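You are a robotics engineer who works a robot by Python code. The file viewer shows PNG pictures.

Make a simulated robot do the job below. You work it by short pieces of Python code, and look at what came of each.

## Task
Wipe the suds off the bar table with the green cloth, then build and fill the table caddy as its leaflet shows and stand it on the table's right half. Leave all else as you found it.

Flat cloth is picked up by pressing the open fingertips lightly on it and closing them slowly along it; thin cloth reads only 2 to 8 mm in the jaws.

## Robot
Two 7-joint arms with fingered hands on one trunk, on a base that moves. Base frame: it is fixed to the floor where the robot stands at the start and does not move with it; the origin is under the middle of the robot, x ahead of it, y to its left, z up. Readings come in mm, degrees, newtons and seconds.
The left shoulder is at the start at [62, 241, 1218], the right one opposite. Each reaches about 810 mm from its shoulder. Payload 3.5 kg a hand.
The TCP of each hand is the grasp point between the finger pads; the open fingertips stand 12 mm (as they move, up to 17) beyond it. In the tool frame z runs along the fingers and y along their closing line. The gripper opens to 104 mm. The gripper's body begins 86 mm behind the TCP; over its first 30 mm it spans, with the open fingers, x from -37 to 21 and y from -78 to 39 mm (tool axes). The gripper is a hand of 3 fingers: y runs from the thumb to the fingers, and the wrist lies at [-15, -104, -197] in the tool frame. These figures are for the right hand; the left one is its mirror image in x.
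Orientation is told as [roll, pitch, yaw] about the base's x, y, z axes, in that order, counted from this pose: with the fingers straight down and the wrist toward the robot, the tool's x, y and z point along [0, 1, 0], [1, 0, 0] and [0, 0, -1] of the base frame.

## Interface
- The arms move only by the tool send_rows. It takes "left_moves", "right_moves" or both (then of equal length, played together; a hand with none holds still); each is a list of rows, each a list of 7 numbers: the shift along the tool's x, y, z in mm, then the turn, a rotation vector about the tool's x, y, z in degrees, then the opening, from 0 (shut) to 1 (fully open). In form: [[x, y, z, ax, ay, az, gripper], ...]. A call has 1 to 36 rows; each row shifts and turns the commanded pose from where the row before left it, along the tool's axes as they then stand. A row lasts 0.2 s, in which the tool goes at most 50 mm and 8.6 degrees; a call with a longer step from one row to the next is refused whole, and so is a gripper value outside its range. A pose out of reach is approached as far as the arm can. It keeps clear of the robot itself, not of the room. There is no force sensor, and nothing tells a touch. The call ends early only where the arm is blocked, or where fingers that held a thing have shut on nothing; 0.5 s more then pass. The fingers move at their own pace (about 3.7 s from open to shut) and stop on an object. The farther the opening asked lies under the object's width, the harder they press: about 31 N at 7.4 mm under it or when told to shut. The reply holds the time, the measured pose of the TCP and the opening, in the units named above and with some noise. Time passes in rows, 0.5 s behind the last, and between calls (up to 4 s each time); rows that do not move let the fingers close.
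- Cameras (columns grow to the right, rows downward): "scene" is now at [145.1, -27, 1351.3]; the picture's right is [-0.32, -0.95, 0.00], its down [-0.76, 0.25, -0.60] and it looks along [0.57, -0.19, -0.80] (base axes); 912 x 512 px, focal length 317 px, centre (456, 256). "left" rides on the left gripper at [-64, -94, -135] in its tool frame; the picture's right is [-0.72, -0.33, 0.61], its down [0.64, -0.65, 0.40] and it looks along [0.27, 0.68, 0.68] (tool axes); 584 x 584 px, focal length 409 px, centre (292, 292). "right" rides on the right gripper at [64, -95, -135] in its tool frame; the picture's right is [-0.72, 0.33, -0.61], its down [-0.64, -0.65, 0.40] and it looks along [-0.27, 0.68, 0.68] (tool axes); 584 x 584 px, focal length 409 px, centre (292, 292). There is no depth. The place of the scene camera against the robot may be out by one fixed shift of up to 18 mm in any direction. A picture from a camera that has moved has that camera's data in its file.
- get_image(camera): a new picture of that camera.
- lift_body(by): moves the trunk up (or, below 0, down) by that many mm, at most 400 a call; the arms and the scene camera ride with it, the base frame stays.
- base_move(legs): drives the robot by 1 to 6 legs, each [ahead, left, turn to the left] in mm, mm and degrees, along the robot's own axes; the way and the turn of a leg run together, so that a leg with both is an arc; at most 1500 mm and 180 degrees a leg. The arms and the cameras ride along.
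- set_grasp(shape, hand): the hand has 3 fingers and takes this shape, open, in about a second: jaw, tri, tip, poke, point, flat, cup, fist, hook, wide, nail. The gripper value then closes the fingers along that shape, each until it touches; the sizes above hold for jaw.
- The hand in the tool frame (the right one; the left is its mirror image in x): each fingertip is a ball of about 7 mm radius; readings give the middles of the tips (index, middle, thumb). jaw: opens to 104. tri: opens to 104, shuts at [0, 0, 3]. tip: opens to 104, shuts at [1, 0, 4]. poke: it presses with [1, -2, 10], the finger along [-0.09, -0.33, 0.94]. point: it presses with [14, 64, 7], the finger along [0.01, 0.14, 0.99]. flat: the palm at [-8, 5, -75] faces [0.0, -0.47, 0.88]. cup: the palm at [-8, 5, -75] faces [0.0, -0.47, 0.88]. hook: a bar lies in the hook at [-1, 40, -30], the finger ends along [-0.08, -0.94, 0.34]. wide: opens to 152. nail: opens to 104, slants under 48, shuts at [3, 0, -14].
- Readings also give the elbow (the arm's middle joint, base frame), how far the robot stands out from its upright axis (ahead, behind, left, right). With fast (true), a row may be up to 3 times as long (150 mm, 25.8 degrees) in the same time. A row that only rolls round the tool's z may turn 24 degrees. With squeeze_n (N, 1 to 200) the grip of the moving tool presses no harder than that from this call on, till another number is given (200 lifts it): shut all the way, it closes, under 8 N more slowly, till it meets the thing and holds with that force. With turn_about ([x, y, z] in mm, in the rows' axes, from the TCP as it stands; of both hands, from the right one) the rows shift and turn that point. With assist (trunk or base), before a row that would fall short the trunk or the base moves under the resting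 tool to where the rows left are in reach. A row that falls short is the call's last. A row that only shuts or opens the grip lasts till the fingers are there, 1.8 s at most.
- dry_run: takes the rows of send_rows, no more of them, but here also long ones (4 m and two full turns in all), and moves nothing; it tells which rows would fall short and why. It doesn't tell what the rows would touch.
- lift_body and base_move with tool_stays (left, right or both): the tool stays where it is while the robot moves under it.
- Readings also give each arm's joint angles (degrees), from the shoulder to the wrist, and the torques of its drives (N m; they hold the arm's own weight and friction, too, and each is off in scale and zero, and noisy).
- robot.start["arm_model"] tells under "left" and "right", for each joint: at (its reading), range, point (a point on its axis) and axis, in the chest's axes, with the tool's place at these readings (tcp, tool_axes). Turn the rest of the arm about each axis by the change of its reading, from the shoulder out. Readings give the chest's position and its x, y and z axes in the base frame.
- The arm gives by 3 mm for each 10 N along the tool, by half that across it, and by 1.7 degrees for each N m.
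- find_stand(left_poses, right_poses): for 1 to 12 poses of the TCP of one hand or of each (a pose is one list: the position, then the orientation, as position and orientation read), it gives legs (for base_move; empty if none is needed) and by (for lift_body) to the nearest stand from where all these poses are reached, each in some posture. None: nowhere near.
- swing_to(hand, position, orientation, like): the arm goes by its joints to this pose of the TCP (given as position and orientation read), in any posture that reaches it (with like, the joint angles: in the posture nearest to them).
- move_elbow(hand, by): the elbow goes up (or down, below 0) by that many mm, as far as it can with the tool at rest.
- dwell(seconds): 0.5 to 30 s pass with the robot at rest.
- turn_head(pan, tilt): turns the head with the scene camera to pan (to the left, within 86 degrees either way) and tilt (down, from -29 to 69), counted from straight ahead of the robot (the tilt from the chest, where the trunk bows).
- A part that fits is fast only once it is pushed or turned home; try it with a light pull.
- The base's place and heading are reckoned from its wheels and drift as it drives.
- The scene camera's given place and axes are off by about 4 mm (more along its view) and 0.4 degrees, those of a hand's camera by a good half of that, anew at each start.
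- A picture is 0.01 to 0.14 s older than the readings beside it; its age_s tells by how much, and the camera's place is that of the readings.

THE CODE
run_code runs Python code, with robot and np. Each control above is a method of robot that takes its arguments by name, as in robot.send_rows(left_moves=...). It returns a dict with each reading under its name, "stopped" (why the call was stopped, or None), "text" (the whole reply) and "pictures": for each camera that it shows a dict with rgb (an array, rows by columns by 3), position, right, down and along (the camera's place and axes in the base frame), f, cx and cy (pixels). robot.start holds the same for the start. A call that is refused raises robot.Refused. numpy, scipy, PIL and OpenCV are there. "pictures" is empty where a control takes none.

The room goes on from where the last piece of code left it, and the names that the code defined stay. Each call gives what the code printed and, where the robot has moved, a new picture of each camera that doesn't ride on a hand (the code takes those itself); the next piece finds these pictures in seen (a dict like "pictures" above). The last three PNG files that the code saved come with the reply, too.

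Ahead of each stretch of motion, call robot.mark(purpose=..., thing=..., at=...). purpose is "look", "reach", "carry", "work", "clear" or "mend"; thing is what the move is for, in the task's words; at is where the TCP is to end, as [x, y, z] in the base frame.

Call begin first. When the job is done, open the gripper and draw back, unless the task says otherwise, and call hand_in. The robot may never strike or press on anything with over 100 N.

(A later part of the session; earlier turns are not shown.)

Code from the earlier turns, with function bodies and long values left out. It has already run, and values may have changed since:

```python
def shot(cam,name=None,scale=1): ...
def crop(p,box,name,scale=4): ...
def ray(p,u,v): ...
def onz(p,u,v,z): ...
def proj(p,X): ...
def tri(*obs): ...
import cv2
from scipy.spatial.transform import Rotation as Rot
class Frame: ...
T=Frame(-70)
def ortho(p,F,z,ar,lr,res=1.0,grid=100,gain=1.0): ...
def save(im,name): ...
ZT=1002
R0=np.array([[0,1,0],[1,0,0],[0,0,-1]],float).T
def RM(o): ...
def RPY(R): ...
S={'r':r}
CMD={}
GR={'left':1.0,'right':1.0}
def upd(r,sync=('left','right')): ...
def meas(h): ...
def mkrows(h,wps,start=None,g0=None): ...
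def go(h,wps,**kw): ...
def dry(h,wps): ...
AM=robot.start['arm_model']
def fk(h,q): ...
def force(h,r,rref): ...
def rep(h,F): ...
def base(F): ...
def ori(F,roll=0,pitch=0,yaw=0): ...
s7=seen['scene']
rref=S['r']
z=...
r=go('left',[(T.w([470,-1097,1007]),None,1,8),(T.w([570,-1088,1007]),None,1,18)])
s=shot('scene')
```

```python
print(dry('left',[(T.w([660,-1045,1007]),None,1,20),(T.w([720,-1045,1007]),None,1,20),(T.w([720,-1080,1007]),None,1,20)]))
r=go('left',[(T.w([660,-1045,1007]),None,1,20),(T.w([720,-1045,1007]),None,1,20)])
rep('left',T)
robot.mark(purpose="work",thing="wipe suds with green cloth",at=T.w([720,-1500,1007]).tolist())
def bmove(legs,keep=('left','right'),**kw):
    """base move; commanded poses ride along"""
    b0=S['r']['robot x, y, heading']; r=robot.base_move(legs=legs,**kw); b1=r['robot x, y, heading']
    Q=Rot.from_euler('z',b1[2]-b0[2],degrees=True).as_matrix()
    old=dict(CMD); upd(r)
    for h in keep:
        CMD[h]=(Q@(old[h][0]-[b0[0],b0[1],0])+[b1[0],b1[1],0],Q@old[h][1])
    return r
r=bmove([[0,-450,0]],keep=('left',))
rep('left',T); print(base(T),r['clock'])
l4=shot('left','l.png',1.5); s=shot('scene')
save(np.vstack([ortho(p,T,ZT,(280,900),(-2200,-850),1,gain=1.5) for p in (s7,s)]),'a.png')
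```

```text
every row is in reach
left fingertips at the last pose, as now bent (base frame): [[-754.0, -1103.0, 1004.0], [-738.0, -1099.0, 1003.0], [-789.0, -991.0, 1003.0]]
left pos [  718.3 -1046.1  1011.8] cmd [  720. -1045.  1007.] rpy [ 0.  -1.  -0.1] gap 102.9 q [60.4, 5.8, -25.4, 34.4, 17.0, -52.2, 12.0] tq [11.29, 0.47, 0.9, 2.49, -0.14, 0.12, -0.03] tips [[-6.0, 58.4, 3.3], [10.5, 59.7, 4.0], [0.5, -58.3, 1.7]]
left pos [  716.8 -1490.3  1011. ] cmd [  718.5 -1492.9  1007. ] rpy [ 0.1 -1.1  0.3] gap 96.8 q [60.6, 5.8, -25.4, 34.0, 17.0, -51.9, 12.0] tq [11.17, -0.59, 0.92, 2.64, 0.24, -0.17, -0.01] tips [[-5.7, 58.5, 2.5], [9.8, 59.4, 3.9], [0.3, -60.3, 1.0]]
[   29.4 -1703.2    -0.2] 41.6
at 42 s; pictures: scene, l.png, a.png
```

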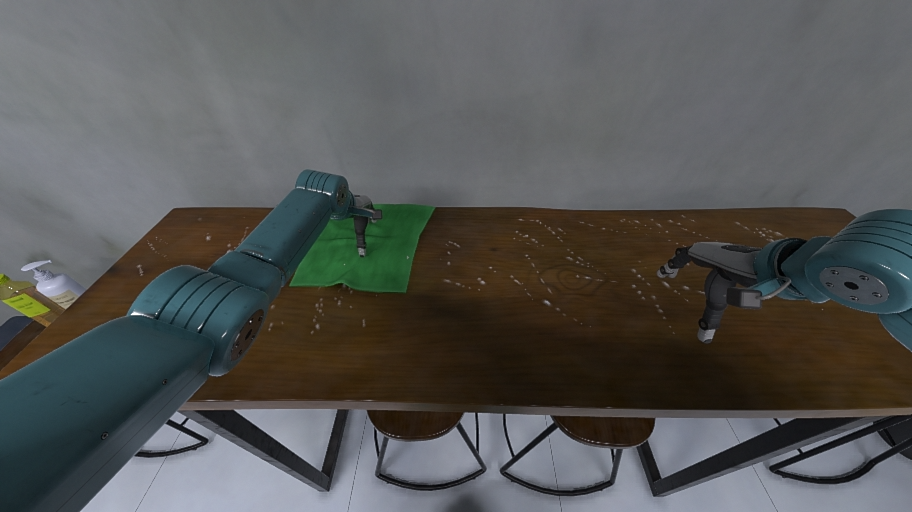

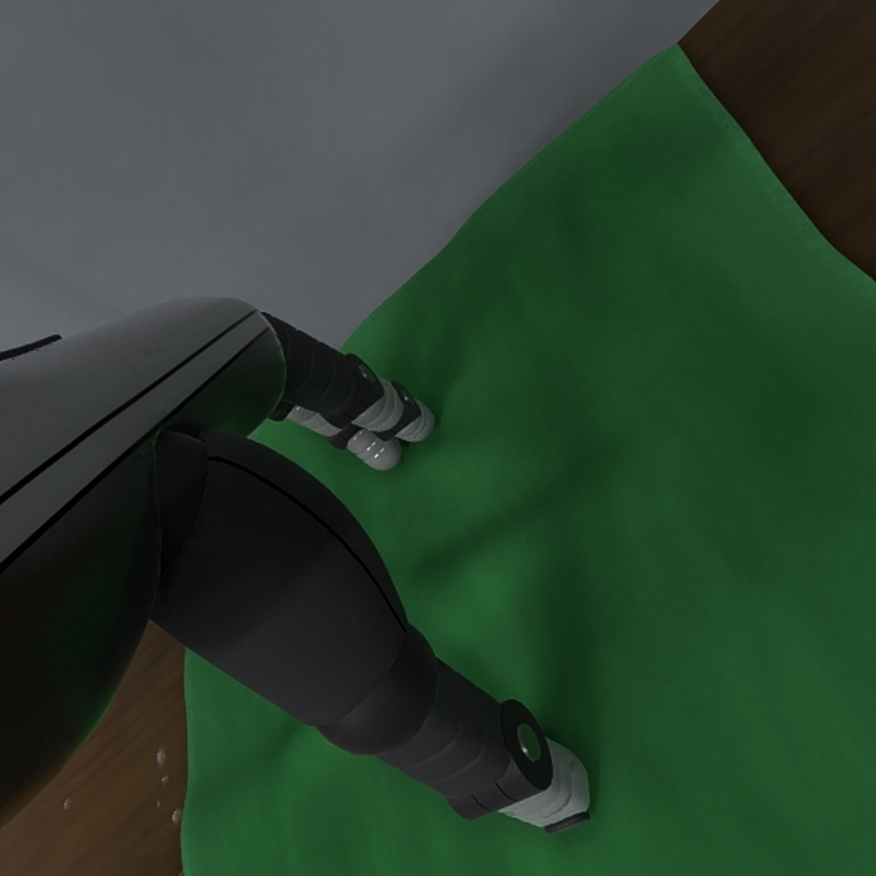

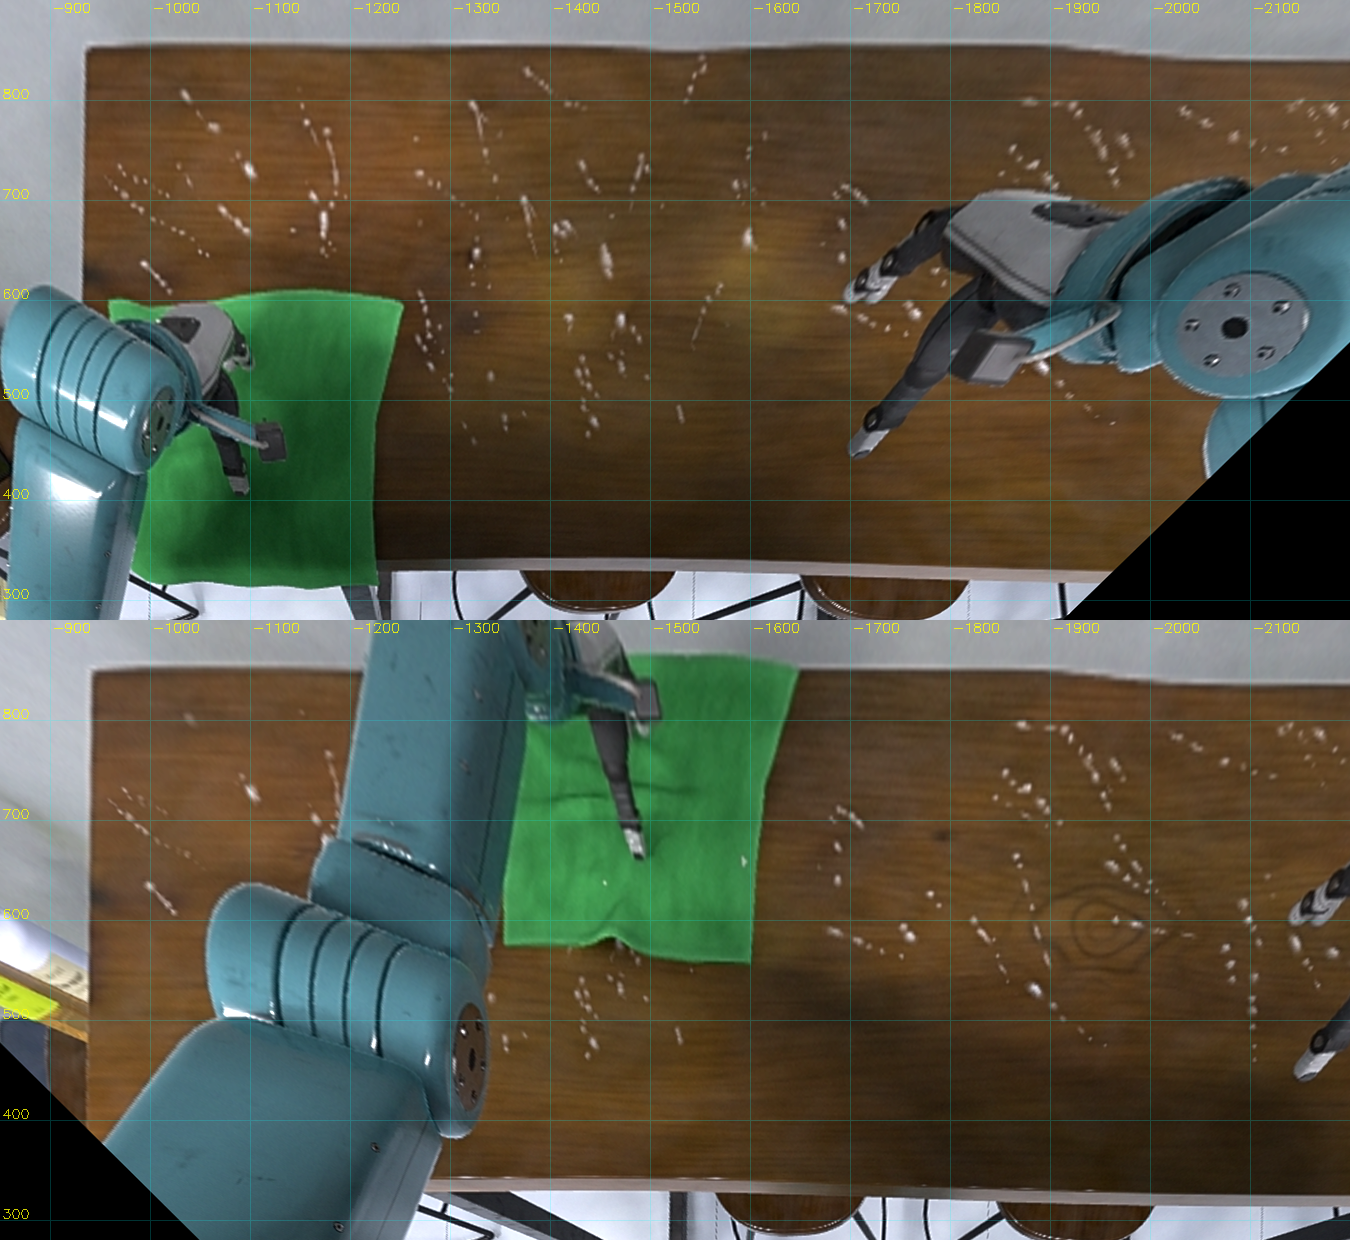

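```python
def avgshot(cam,n=6):
    ps=[shot(cam) for _ in range(n)]; p=dict(ps[-1]); p['rgb']=np.mean([q['rgb'] for q in ps],0).round().astype(np.uint8); return p
s8=avgshot('scene')
save(np.hstack([ortho(p,T,ZT,(560,870),(-1260,-920),0.5,grid=50,gain=1.5) for p in (s7,s8)]),'a.png')
r4=avgshot('right'); save(ortho(r4,T,ZT,(280,900),(-2800,-1500),1,gain=1.5),'b.png')
print(robot.get_image(camera='scene')['text'][:300])
save(ortho(s8,T,ZT,(280,900),(-2800,-1500),1,gain=1.5),'c.png')
```

```text
taken
at 42 s; pictures: a.png, b.png, c.png
```

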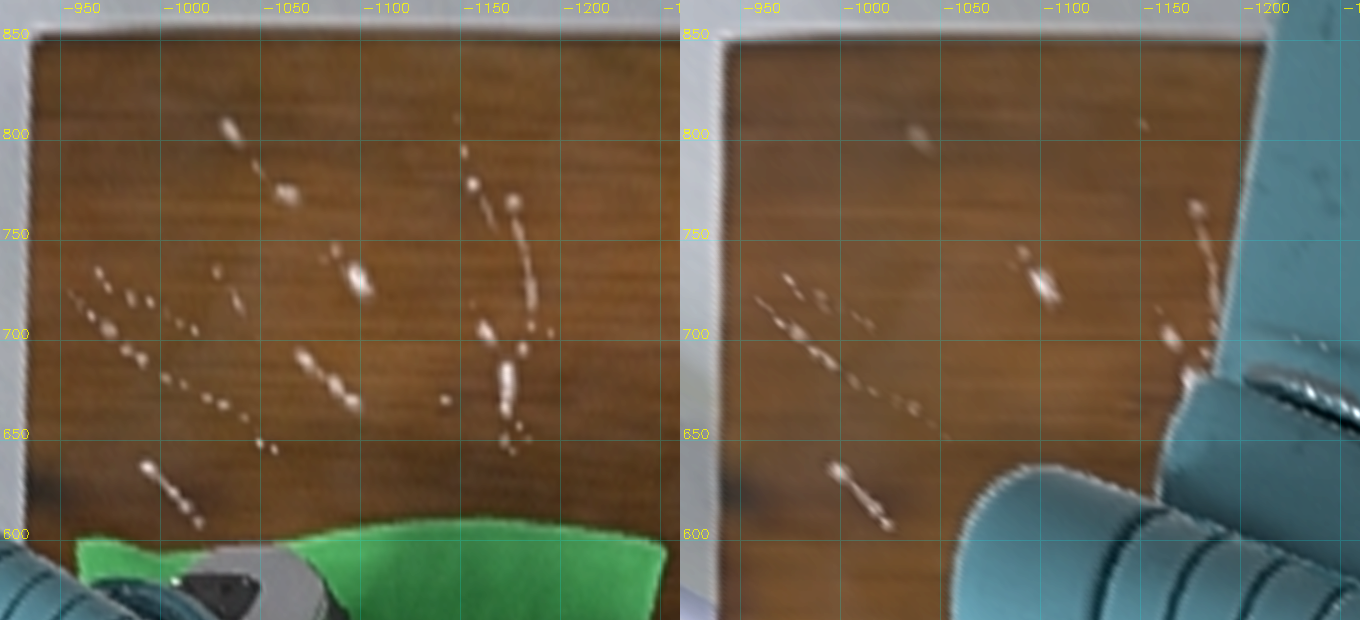

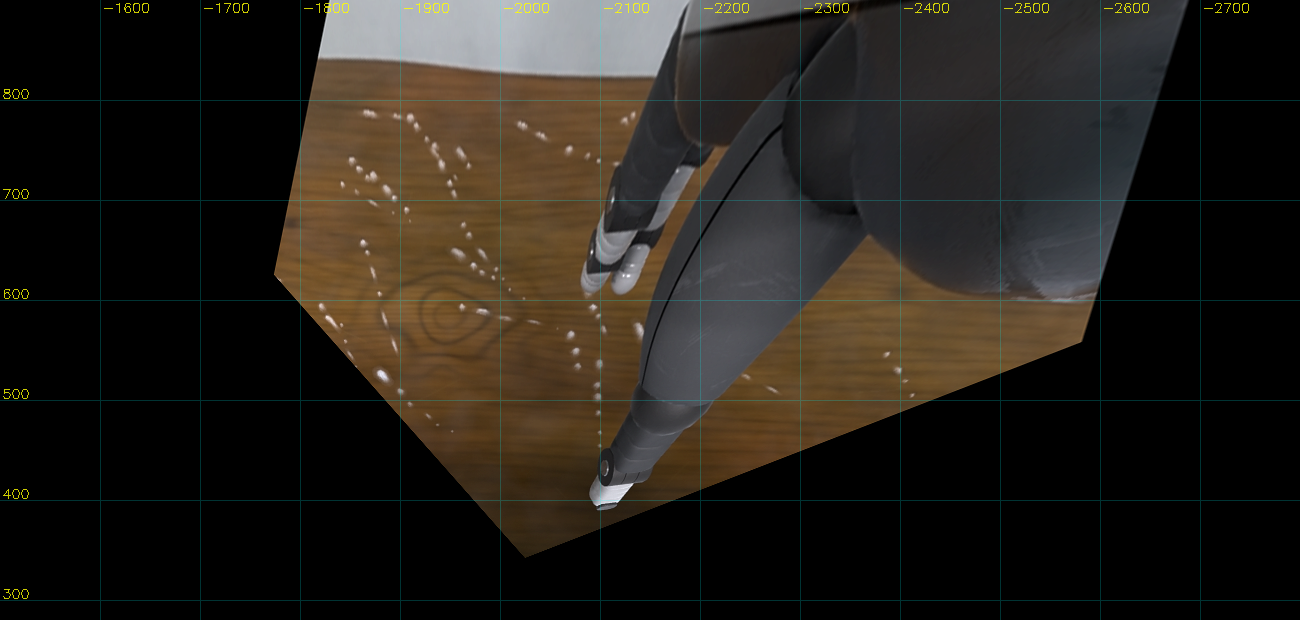

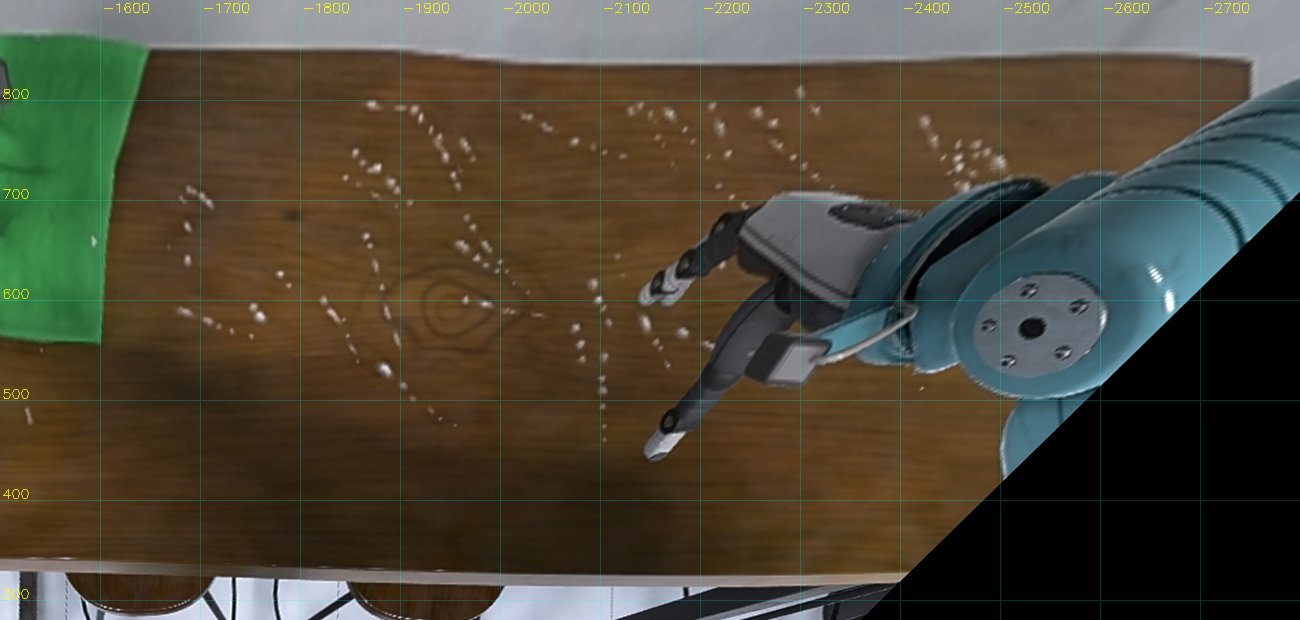

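```python
robot.mark(purpose="work",thing="wipe suds with green cloth",at=T.w([712,-2400,1007]).tolist())
r=bmove([[-8,-900,0]],keep=('left',))
rep('left',T); print(base(T),r['clock'])
l5=avgshot('left'); s9=avgshot('scene'); save(l5['rgb'],'l.png')
save(np.vstack([ortho(p,T,ZT,(280,900),(-2800,-1400),1,gain=1.5) for p in (s8,s9)]),'a.png')
```

```text
left pos [  712.4 -2378.5  1011.7] cmd [  713.1 -2379.7  1007. ] rpy [ 0.  -1.3  1.7] gap 94.1 q [60.5, 5.8, -25.4, 34.4, 16.9, -52.2, 12.1] tq [14.0, 0.38, 1.55, 4.16, -0.21, 0.19, -0.02] tips [[-5.7, 58.5, 2.5], [10.9, 58.7, 3.5], [-2.2, -54.8, 2.2]]
[   28.6 -2604.3     1. ] 47.2
at 48 s; pictures: scene, l.png, a.png
```

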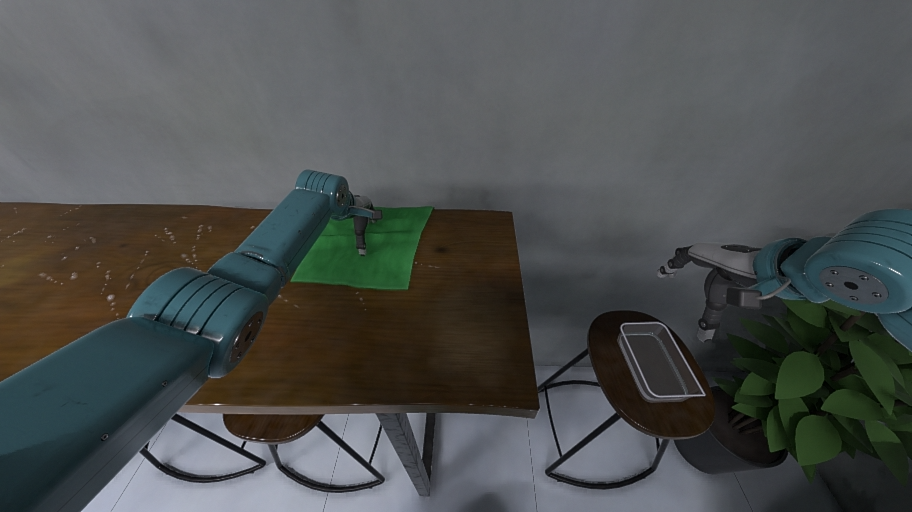

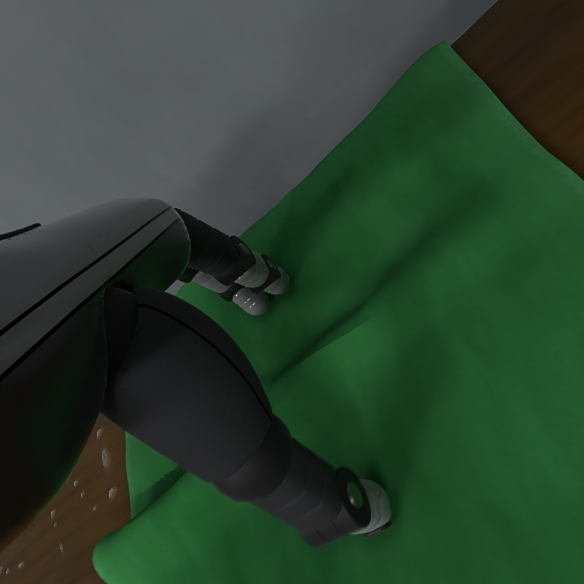

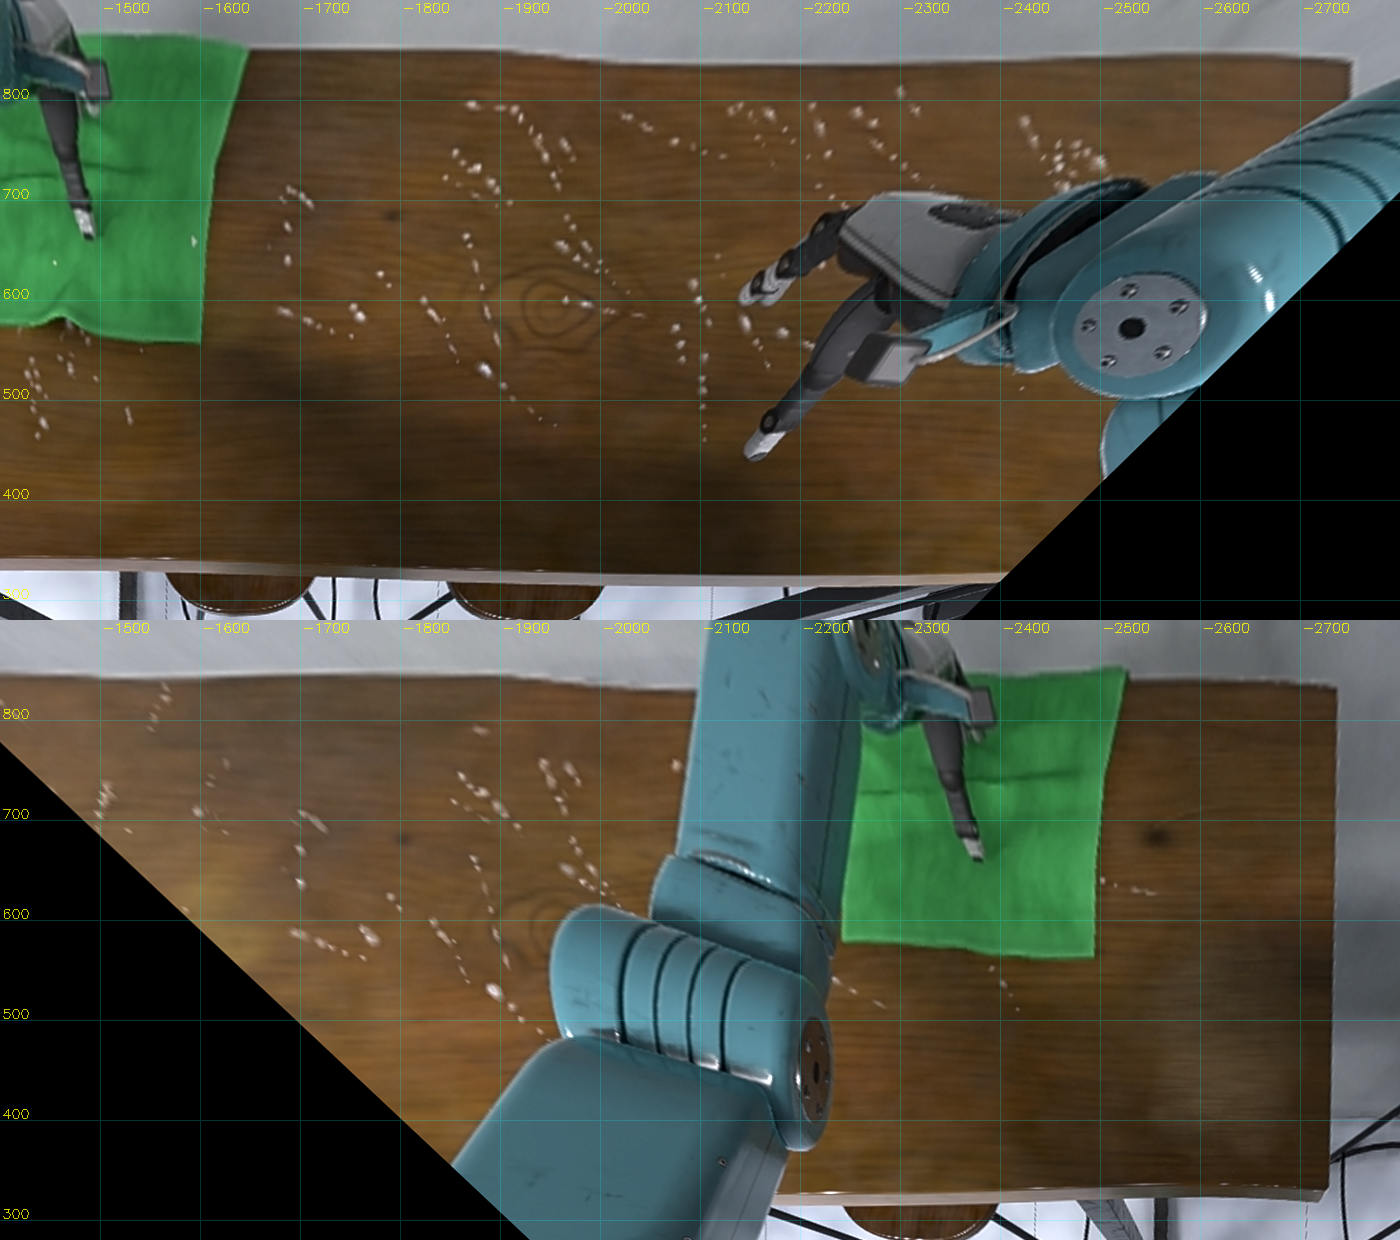

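```python
p0=T.l(CMD['left'][0])
robot.mark(purpose="work",thing="gather the green cloth in the fingers",at=T.w([725,-2380,1008]).tolist())
r=go('left',[(T.w([718,p0[1],1010]),None,0.5,50,10),(T.w([725,p0[1],1008]),None,0.0,50,10),(None,None,0,50,3)])
rep('left',T)
l5=avgshot('left'); s10=avgshot('scene'); save(cv2.resize(l5['rgb'],None,fx=1.5,fy=1.5),'l.png')
save(np.vstack([ortho(p,T,ZT,(280,900),(-2800,-1400),1,gain=1.5) for p in (s10,)]),'a.png')
```

```text
left pos [  723.5 -2375.9  1013.5] cmd [  725.  -2379.7  1008. ] rpy [ 0.  -1.3  1.7] gap 4.4 q [68.6, 2.1, -24.6, 16.7, 18.6, -43.9, 7.7] tq [16.23, -0.17, 0.98, 4.64, -0.01, 0.36, -0.03] tips [[-6.0, 10.7, 4.2], [10.9, 5.2, 1.3], [-2.6, -2.1, 0.7]]
at 62 s; pictures: scene, l.png, a.png
```

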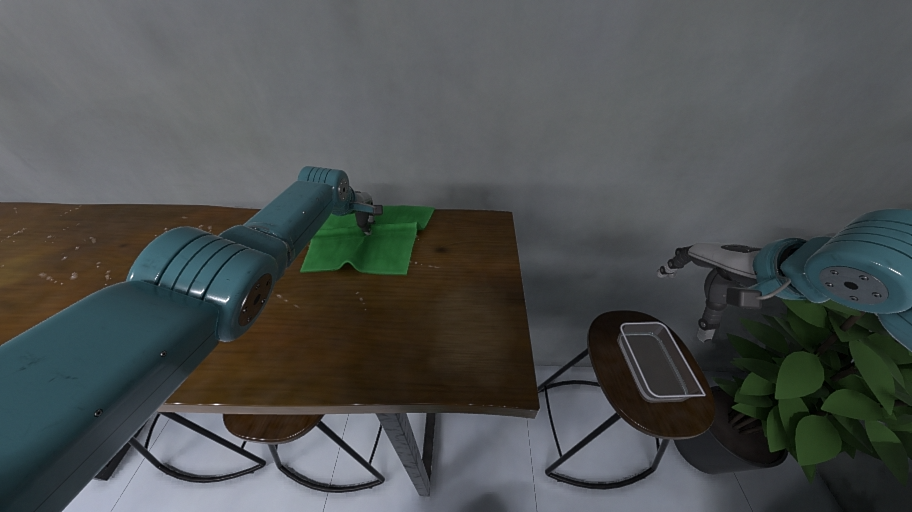

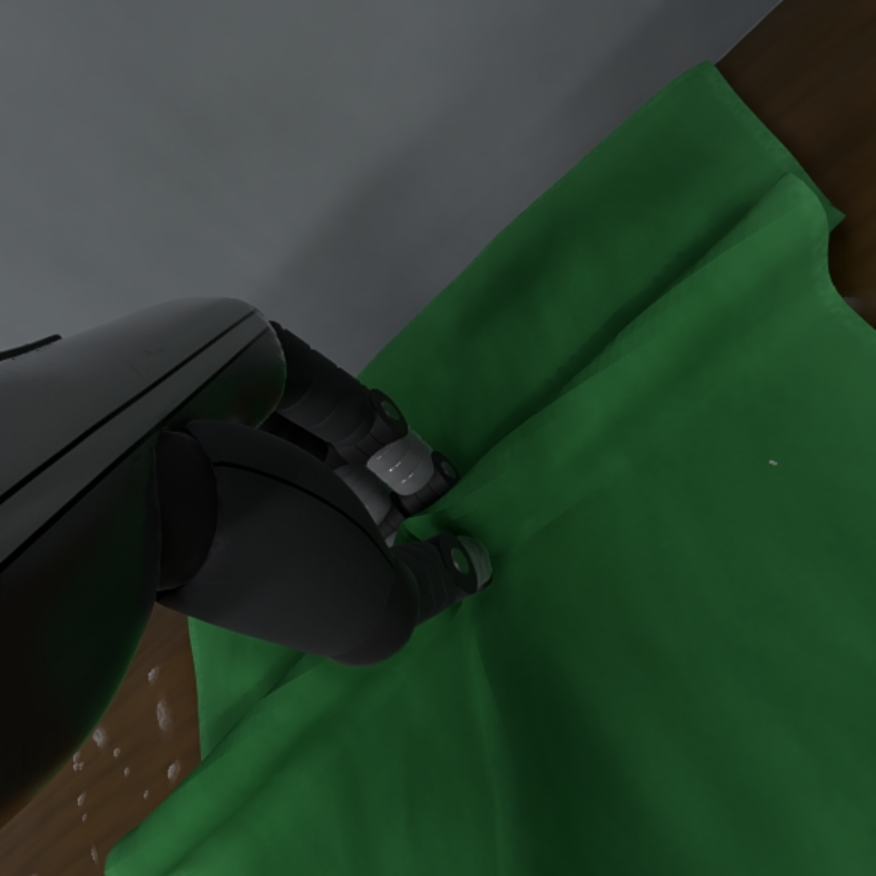

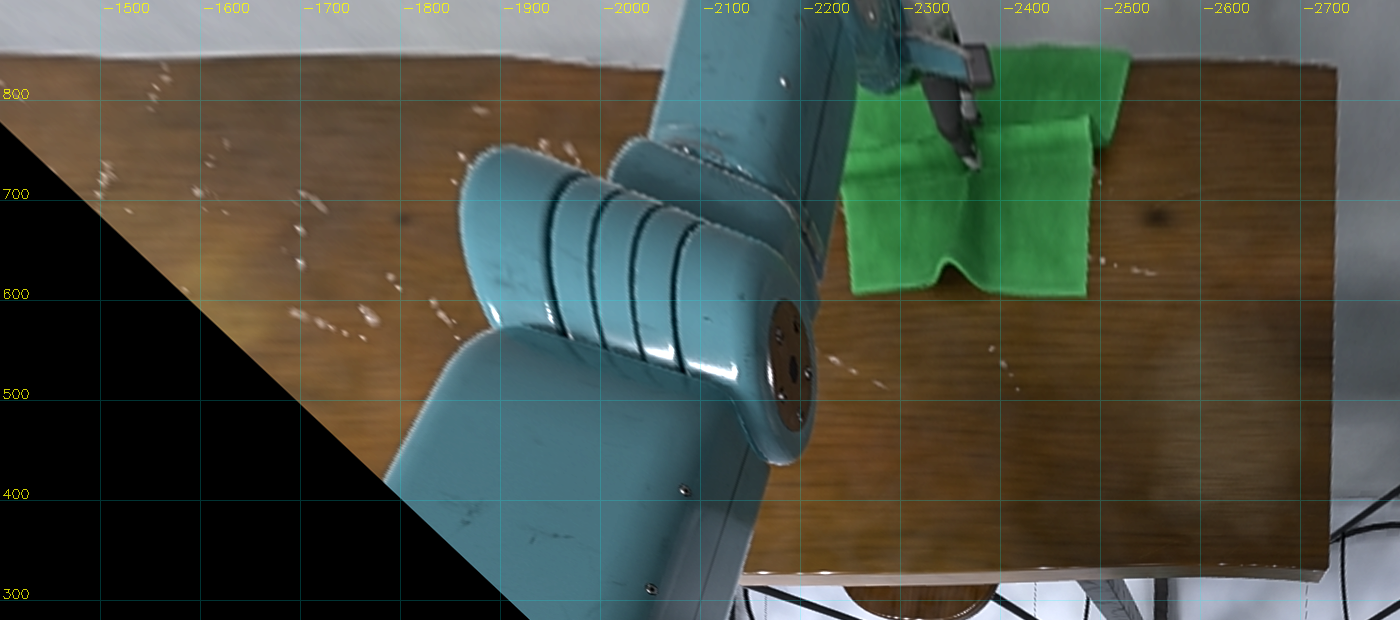

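```python
d=robot.dry_run(left_moves=[[0,0,0,0,0,0,0]]); print(d)
def gfeat(h,q,C):
    tcp,Rt,P,A=fk(h,q); g=C.T@np.array([0,0,1.])
    def col(X,n): 
        c=np.cross(A,(X-P)/1000)@g; c[n:]=0; return c
    sx=1 if h=='left' else -1
    return np.stack([col(P[3],3),col(P[5],5),col(tcp+Rt@np.array([0,-35,-105.]),7)],1)
def Cp(deg): return Rot.from_euler('y',deg,degrees=True).as_matrix()
FREE={'left':[([20.3,-3.1,-31.5,134.4,-16,-114.7,21.6],[6.83,-3.15,0.3,3.49,-0.18,0.35,-0.03],Cp(6.66)),
([19.9,-1.4,-29.7,127.5,-10.9,-111.8,24.0],[7.54,-2.62,1.02,3.76,-0.16,0.38,-0.02],Cp(1.1)),
([19.6,-1.4,-29.2,126.3,-10.4,-111.1,24.0],[8.12,-2.82,0.89,3.72,-0.19,0.35,-0.03],Cp(0.2)),
([13.7,15.4,-25.5,123.0,1.6,-94.0,29.9],[7.01,0.57,2.85,4.64,-0.22,0.39,-0.02],np.array(rref['chest axes']).T),
([12.0,15.9,-25.8,122.3,0.5,-90.8,30.3],[7.72,0.36,2.7,4.42,-0.21,0.32,-0.03],np.array(rref['chest axes']).T)]}
X=np.vstack([gfeat('left',q,C) for q,t,C in FREE['left']]); y=np.concatenate([t for q,t,C in FREE['left']])
W=np.tile([1,1,1,1,4,4,4],5)
GP=np.linalg.lstsq(X*W[:,None],y*W,rcond=None)[0]; print(GP); print((X@GP-y).reshape(-1,7))
def aforce(h,F,r=None):
    r=r or S['r']; q=r[h+'_joint angles']; C=np.array(r['chest axes']).T
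    tcp,_,P,A=fk(h,q); J=np.cross(A,(tcp-P)/1000)@C.T
    dt=np.array(r[h+'_joint torques'])-gfeat(h,q,C)@GP
    W=np.array([1,1,1,1.5,5,5,5.])
    return F.l(-np.linalg.lstsq(J*W[:,None],dt*W,rcond=None)[0])
print(aforce('left',T),aforce('right',T))
for q,t in (([60.4,5.8,-25.4,34.4,17.0,-52.2,12.0],[11.29,0.47,0.9,2.49,-0.14,0.12,-0.03]),([60.6,5.8,-25.4,34.0,17.0,-51.9,12.0],[11.17,-0.59,0.92,2.64,0.24,-0.17,-0.01]),([60.5,5.8,-25.4,34.4,16.9,-52.2,12.1],[14.0,0.38,1.55,4.16,-0.21,0.19,-0.02]),([28.3,11.6,-23.6,95.2,5.5,-80.1,24.9],[7.74,1.15,2.14,1.39,-0.08,0.12,-0.08])):
    print(aforce('left',T,{'left_joint angles':q,'left_joint torques':t,'chest axes':S['r']['chest axes']}))
print(S['r']['text'])
```

```text
{'stopped': None, 'text': 'every row is in reach\nleft fingertips at the last pose, as now bent (base frame): [[-1987.0, -1506.0, 1009.0], [-1974.0, -1495.0, 1012.0], [-1989.0, -1492.0, 1013.0]]', 'every row is in reach': '', 'left fingertips at the last pose, as now bent (base frame)': [[-1987.0, -1506.0, 1009.0], [-1974.0, -1495.0, 1012.0], [-1989.0, -1492.0, 1013.0]], 'pictures': {}}
[22.2 12.7  5.5]
[[-0.1 -0.   0.1  0.   0.1  0.   0.1]
 [ 0.4 -0.3 -0.2 -0.1  0.1 -0.   0.1]
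 [ 0.  -0.  -0.1  0.   0.1  0.   0.1]
 [ 0.5 -0.4 -0.9 -0.2  0.1 -0.   0.1]
 [-0.5 -0.1 -0.8  0.2  0.1  0.   0.1]]
[-0.5 -0.1  1.2] [-2.2 -0.4  2.1]
[-4.1 -0.3  9.6]
[-1.6  1.2  8.5]
[-1.1 -0.7  3.5]
[-4.5 -0.2 10.2]
clock: 61.3
left_position: [-1985.2, -1492.5, 1013.5]
left_orientation: [0.0, -1.3, -68.3]
left_finger_gap: 4.4
left_shape: jaw
left_fingertips: [[-6.0, 10.7, 4.2], [10.9, 5.2, 1.3], [-2.6, -2.1, 0.7]]
left_joint angles: [68.6, 2.1, -24.6, 16.7, 18.6, -43.9, 7.7]
left_joint torques: [16.23, -0.17, 0.98, 4.64, -0.01, 0.36, -0.03]
left_elbow: [-2098.4, -1127.0, 1274.7]
right_position: [-2614.0, -1430.2, 1119.1]
right_orientation: [0.1, 0.0, -68.7]
right_finger_gap: 103.4
right_shape: jaw
right_fingertips: [[6.7, 57.7, 3.2], [-10.7, 58.5, 3.6], [0.4, -58.8, 2.7]]
right_joint angles: [11.1, 64.3, -7.3, 127.9, 48.5, -77.9, 37.6]
right_joint torques: [6.29, 7.41, 5.5, 1.16, -0.21, 0.52, 0.0]
right_elbow: [-2886.7, -1183.1, 1241.5]
left joints allow a turn about the tool's z of: [0.0, -10.0]
trunk travel left (down, up): [-464.0, 290.0]
robot x, y, heading: [-2437.6, -917.6, -69.0]
stands out: [749.0, 240.0, 302.0, 588.0]
chest position: [-2434.4, -929.1, 1370.3]
chest axes: [[0.3626, -0.9313, -0.0336], [0.9319, 0.3628, 0.0], [0.0122, -0.0313, 0.9994]]
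head pan, tilt: [0.0, 44.9]
at 62 s; pictures: scene
```

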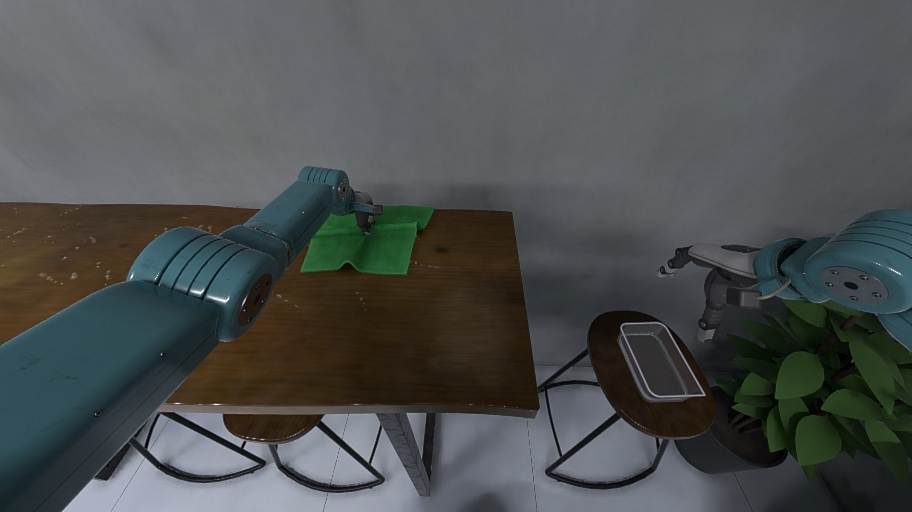

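```python
def synccmd(h):
    d=robot.dry_run(**{h+'_moves':[[0,0,0,0,0,0,GR[h]]]})
    k=[k for k in d if 'fingertips' in k][0]
    R=CMD[h][1]; p=(np.array(d[k])-np.array(S['r'][h+'_fingertips'])@R.T).mean(0)
    CMD[h]=(p,R); return p
robot.mark(purpose="work",thing="wipe suds with green cloth",at=T.w([500,-2420,1004]).tolist())
upd(robot.lift_body(by=-90,tool_stays='both'))
print(T.l(synccmd('left')),T.l(S['r']['chest position'])); rep('left',T); rep('right',T)
RW=ori(T,pitch=-16)
go('left',[(T.w([730,-2385,1010]),RW,0,10),(T.w([735,-2395,1003]),RW,0,6)])
rep('left',T); print(aforce('left',T))
```

```text
[  723.9 -2376.3  1013. ] [   56.5 -2606.1  1280.6]
left pos [  723.4 -2376.1  1013.6] cmd [  723.9 -2376.3  1013. ] rpy [ 0.  -1.3  1.7] gap 3.3 q [64.9, 9.0, -24.0, 50.8, 17.5, -69.3, 13.6] tq [16.03, -0.21, 2.52, 4.43, -0.1, 0.42, -0.05] tips [[-6.0, 10.7, 4.2], [12.2, 6.8, 0.4], [-2.6, -2.1, 0.7]]
right pos [  448.4 -2945.3  1120.7] cmd [  448.4 -2945.3  1120.7] rpy [0.1 0.  1.3] gap 103.4 q [26.8, 68.9, -3.4, 131.6, 62.4, -90.2, 39.4] tq [6.06, 7.1, 5.06, -0.25, -0.31, 0.61, -0.08] tips [[6.7, 57.7, 3.2], [-10.7, 58.5, 3.6], [0.4, -58.8, 2.7]]
left pos [  734.9 -2393.7  1010.8] cmd [  735. -2395.  1003.] rpy [  0.1 -16.4   0.1] gap 2.5 q [54.3, 10.7, -24.6, 64.6, 10.8, -57.0, 18.9] tq [9.04, -1.71, 0.29, 2.27, 0.47, -0.22, 0.02] tips [[-6.0, 10.7, 4.2], [12.4, 5.3, 1.7], [-2.4, -1.2, -0.2]]
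[-3.8  2.8  9.8]
at 65 s; pictures: scene
```

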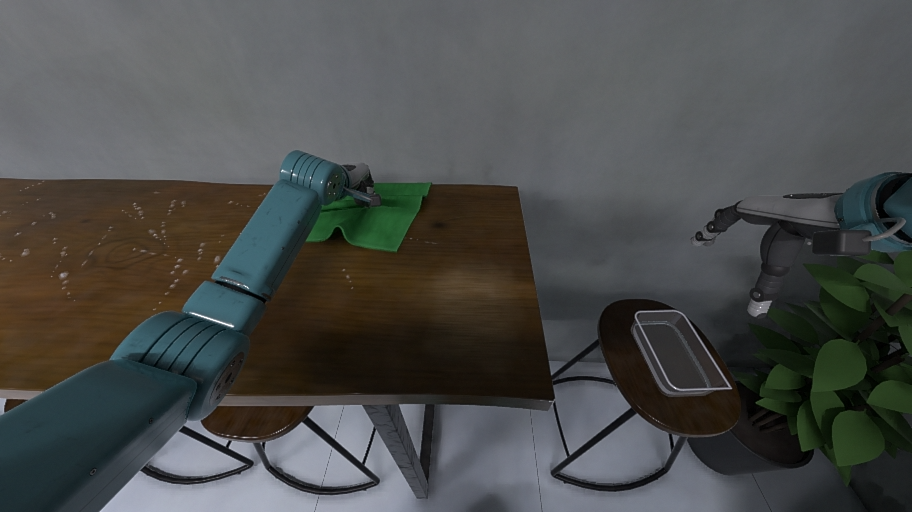

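```python
ZW=999
def wipe(pts,z=None,R=None,st=25):
    z=ZW if z is None else z
    return go('left',[(T.w([p[0],p[1],z]),(ori(T,pitch=p[2]) if len(p)>2 else R),0,st) for p in pts])
s11=seen['scene']
wipe([(735,-2405)],st=6); wipe([(735,-2520)]); rep('left',T); print(aforce('left',T))
wipe([(622,-2575),(630,-2400),(545,-2380),(495,-2425)]); rep('left',T); print(aforce('left',T))
l5=avgshot('left'); s12=avgshot('scene'); save(cv2.resize(l5['rgb'],None,fx=1.5,fy=1.5),'l.png')
save(np.vstack([ortho(p,T,ZT,(380,880),(-2800,-1600),0.8,gain=1.5) for p in (s8,s12)]),'a.png')
```

```text
left pos [  735.5 -2517.2  1010.9] cmd [  735. -2520.   999.] rpy [  0.  -16.8   0. ] gap 2.6 q [59.1, -1.7, -34.1, 56.1, -0.1, -57.4, 33.4] tq [6.32, -3.95, -0.52, -0.02, 1.4, -0.55, -0.03] tips [[-5.6, 12.6, 2.6], [12.4, 5.3, 1.7], [-2.4, -1.2, -0.2]]
[-4.   5.4 15.8]
left pos [  497.9 -2423.7  1009.7] cmd [  495. -2425.   999.] rpy [ -0.1 -17.    0.3] gap 2.7 q [24.3, 30.6, -33.8, 130.6, 2.9, -85.5, 43.6] tq [1.34, 1.09, -2.94, 0.32, 2.06, -0.79, -0.09] tips [[-5.6, 12.6, 2.6], [12.4, 5.3, 1.7], [-2.4, -1.2, -0.2]]
[ 1.2  4.8 15.1]
at 72 s; pictures: scene, l.png, a.png
```

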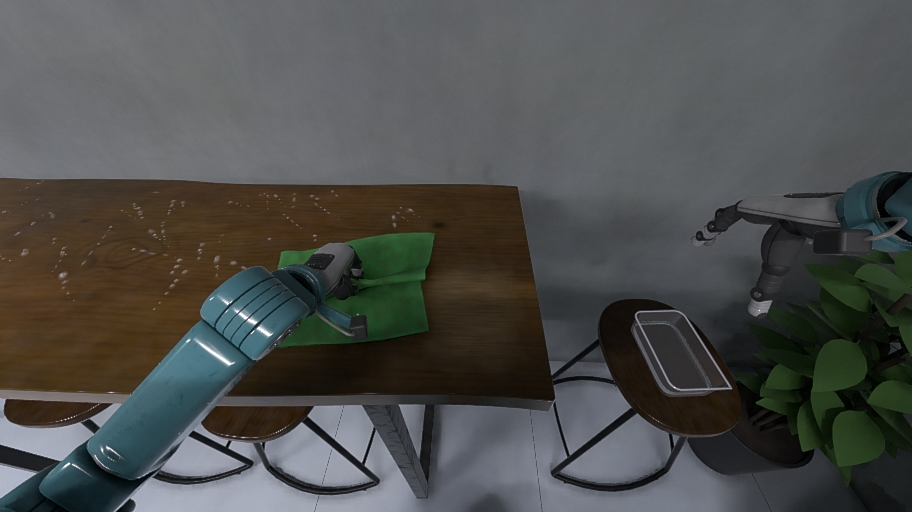

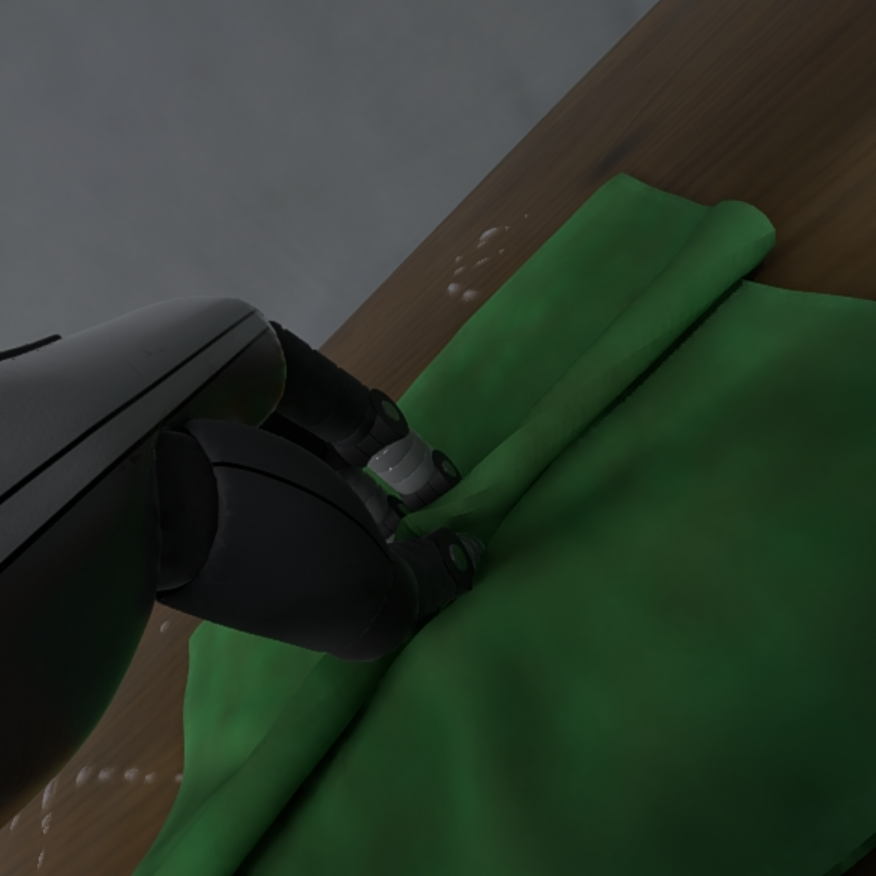

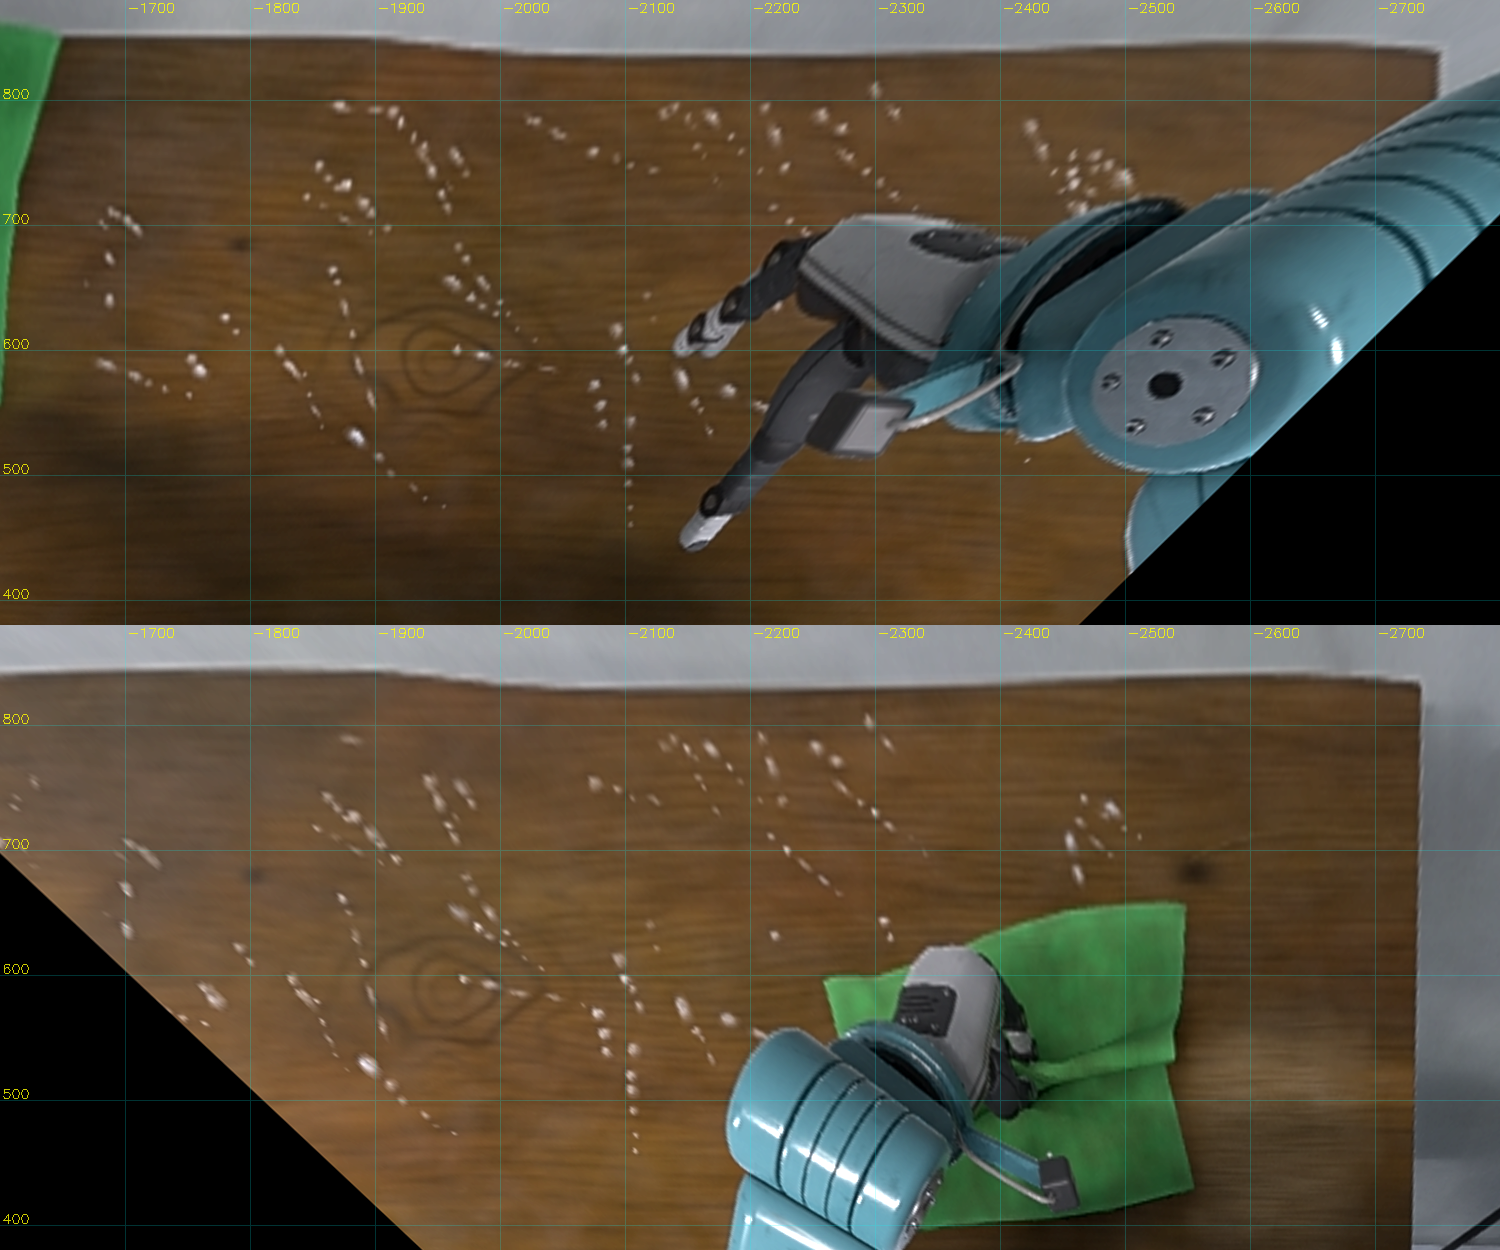

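```python
ZW=995
pts=[(665,-2440,-22),(678,-2520),(712,-2520),(712,-2430),(760,-2330),(760,-2170),(550,-2170),(500,-2290)]
print(dry('left',[(T.w([p[0],p[1],ZW]),ori(T,pitch=-22),0,45) for p in pts]))
robot.mark(purpose="work",thing="wipe suds with green cloth",at=T.w([500,-2290,1008]).tolist())
wipe(pts,st=32); rep('left',T); print(aforce('left',T))
s13=avgshot('scene')
def drawpath(im,pts,ar,lr,res,col=(255,0,0)):
    q=np.array([[(lr[1]-p[1])/res,(ar[1]-p[0])/res] for p in pts]).round().astype(np.int32)
    im=im.copy(); cv2.polylines(im,[q],False,col,1,cv2.LINE_AA); return im
ar,lr=(430,860),(-2650,-1900)
save(np.vstack([drawpath(ortho(p,T,ZT,ar,lr,0.6,grid=50,gain=1.5),pts,ar,lr,0.6) for p in (s12,s13)]),'a.png')
```

```text
every row is in reach
left fingertips at the last pose, as now bent (base frame): [[-1983.0, -1268.0, 997.0], [-1968.0, -1256.0, 996.0], [-1983.0, -1254.0, 996.0]]
left pos [  502.1 -2287.4  1008.4] cmd [  500. -2290.   995.] rpy [  0.4 -23.2  -0.1] gap 2.4 q [6.5, 54.6, -14.3, 128.6, 15.0, -57.1, 46.0] tq [-3.74, 3.5, -6.42, 0.15, 2.49, -0.98, -0.04] tips [[-6.7, 13.1, 4.5], [12.4, 5.3, 1.7], [-1.9, 0.9, -1.1]]
[-2.3  7.3 22.4]
at 80 s; pictures: scene, a.png
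```

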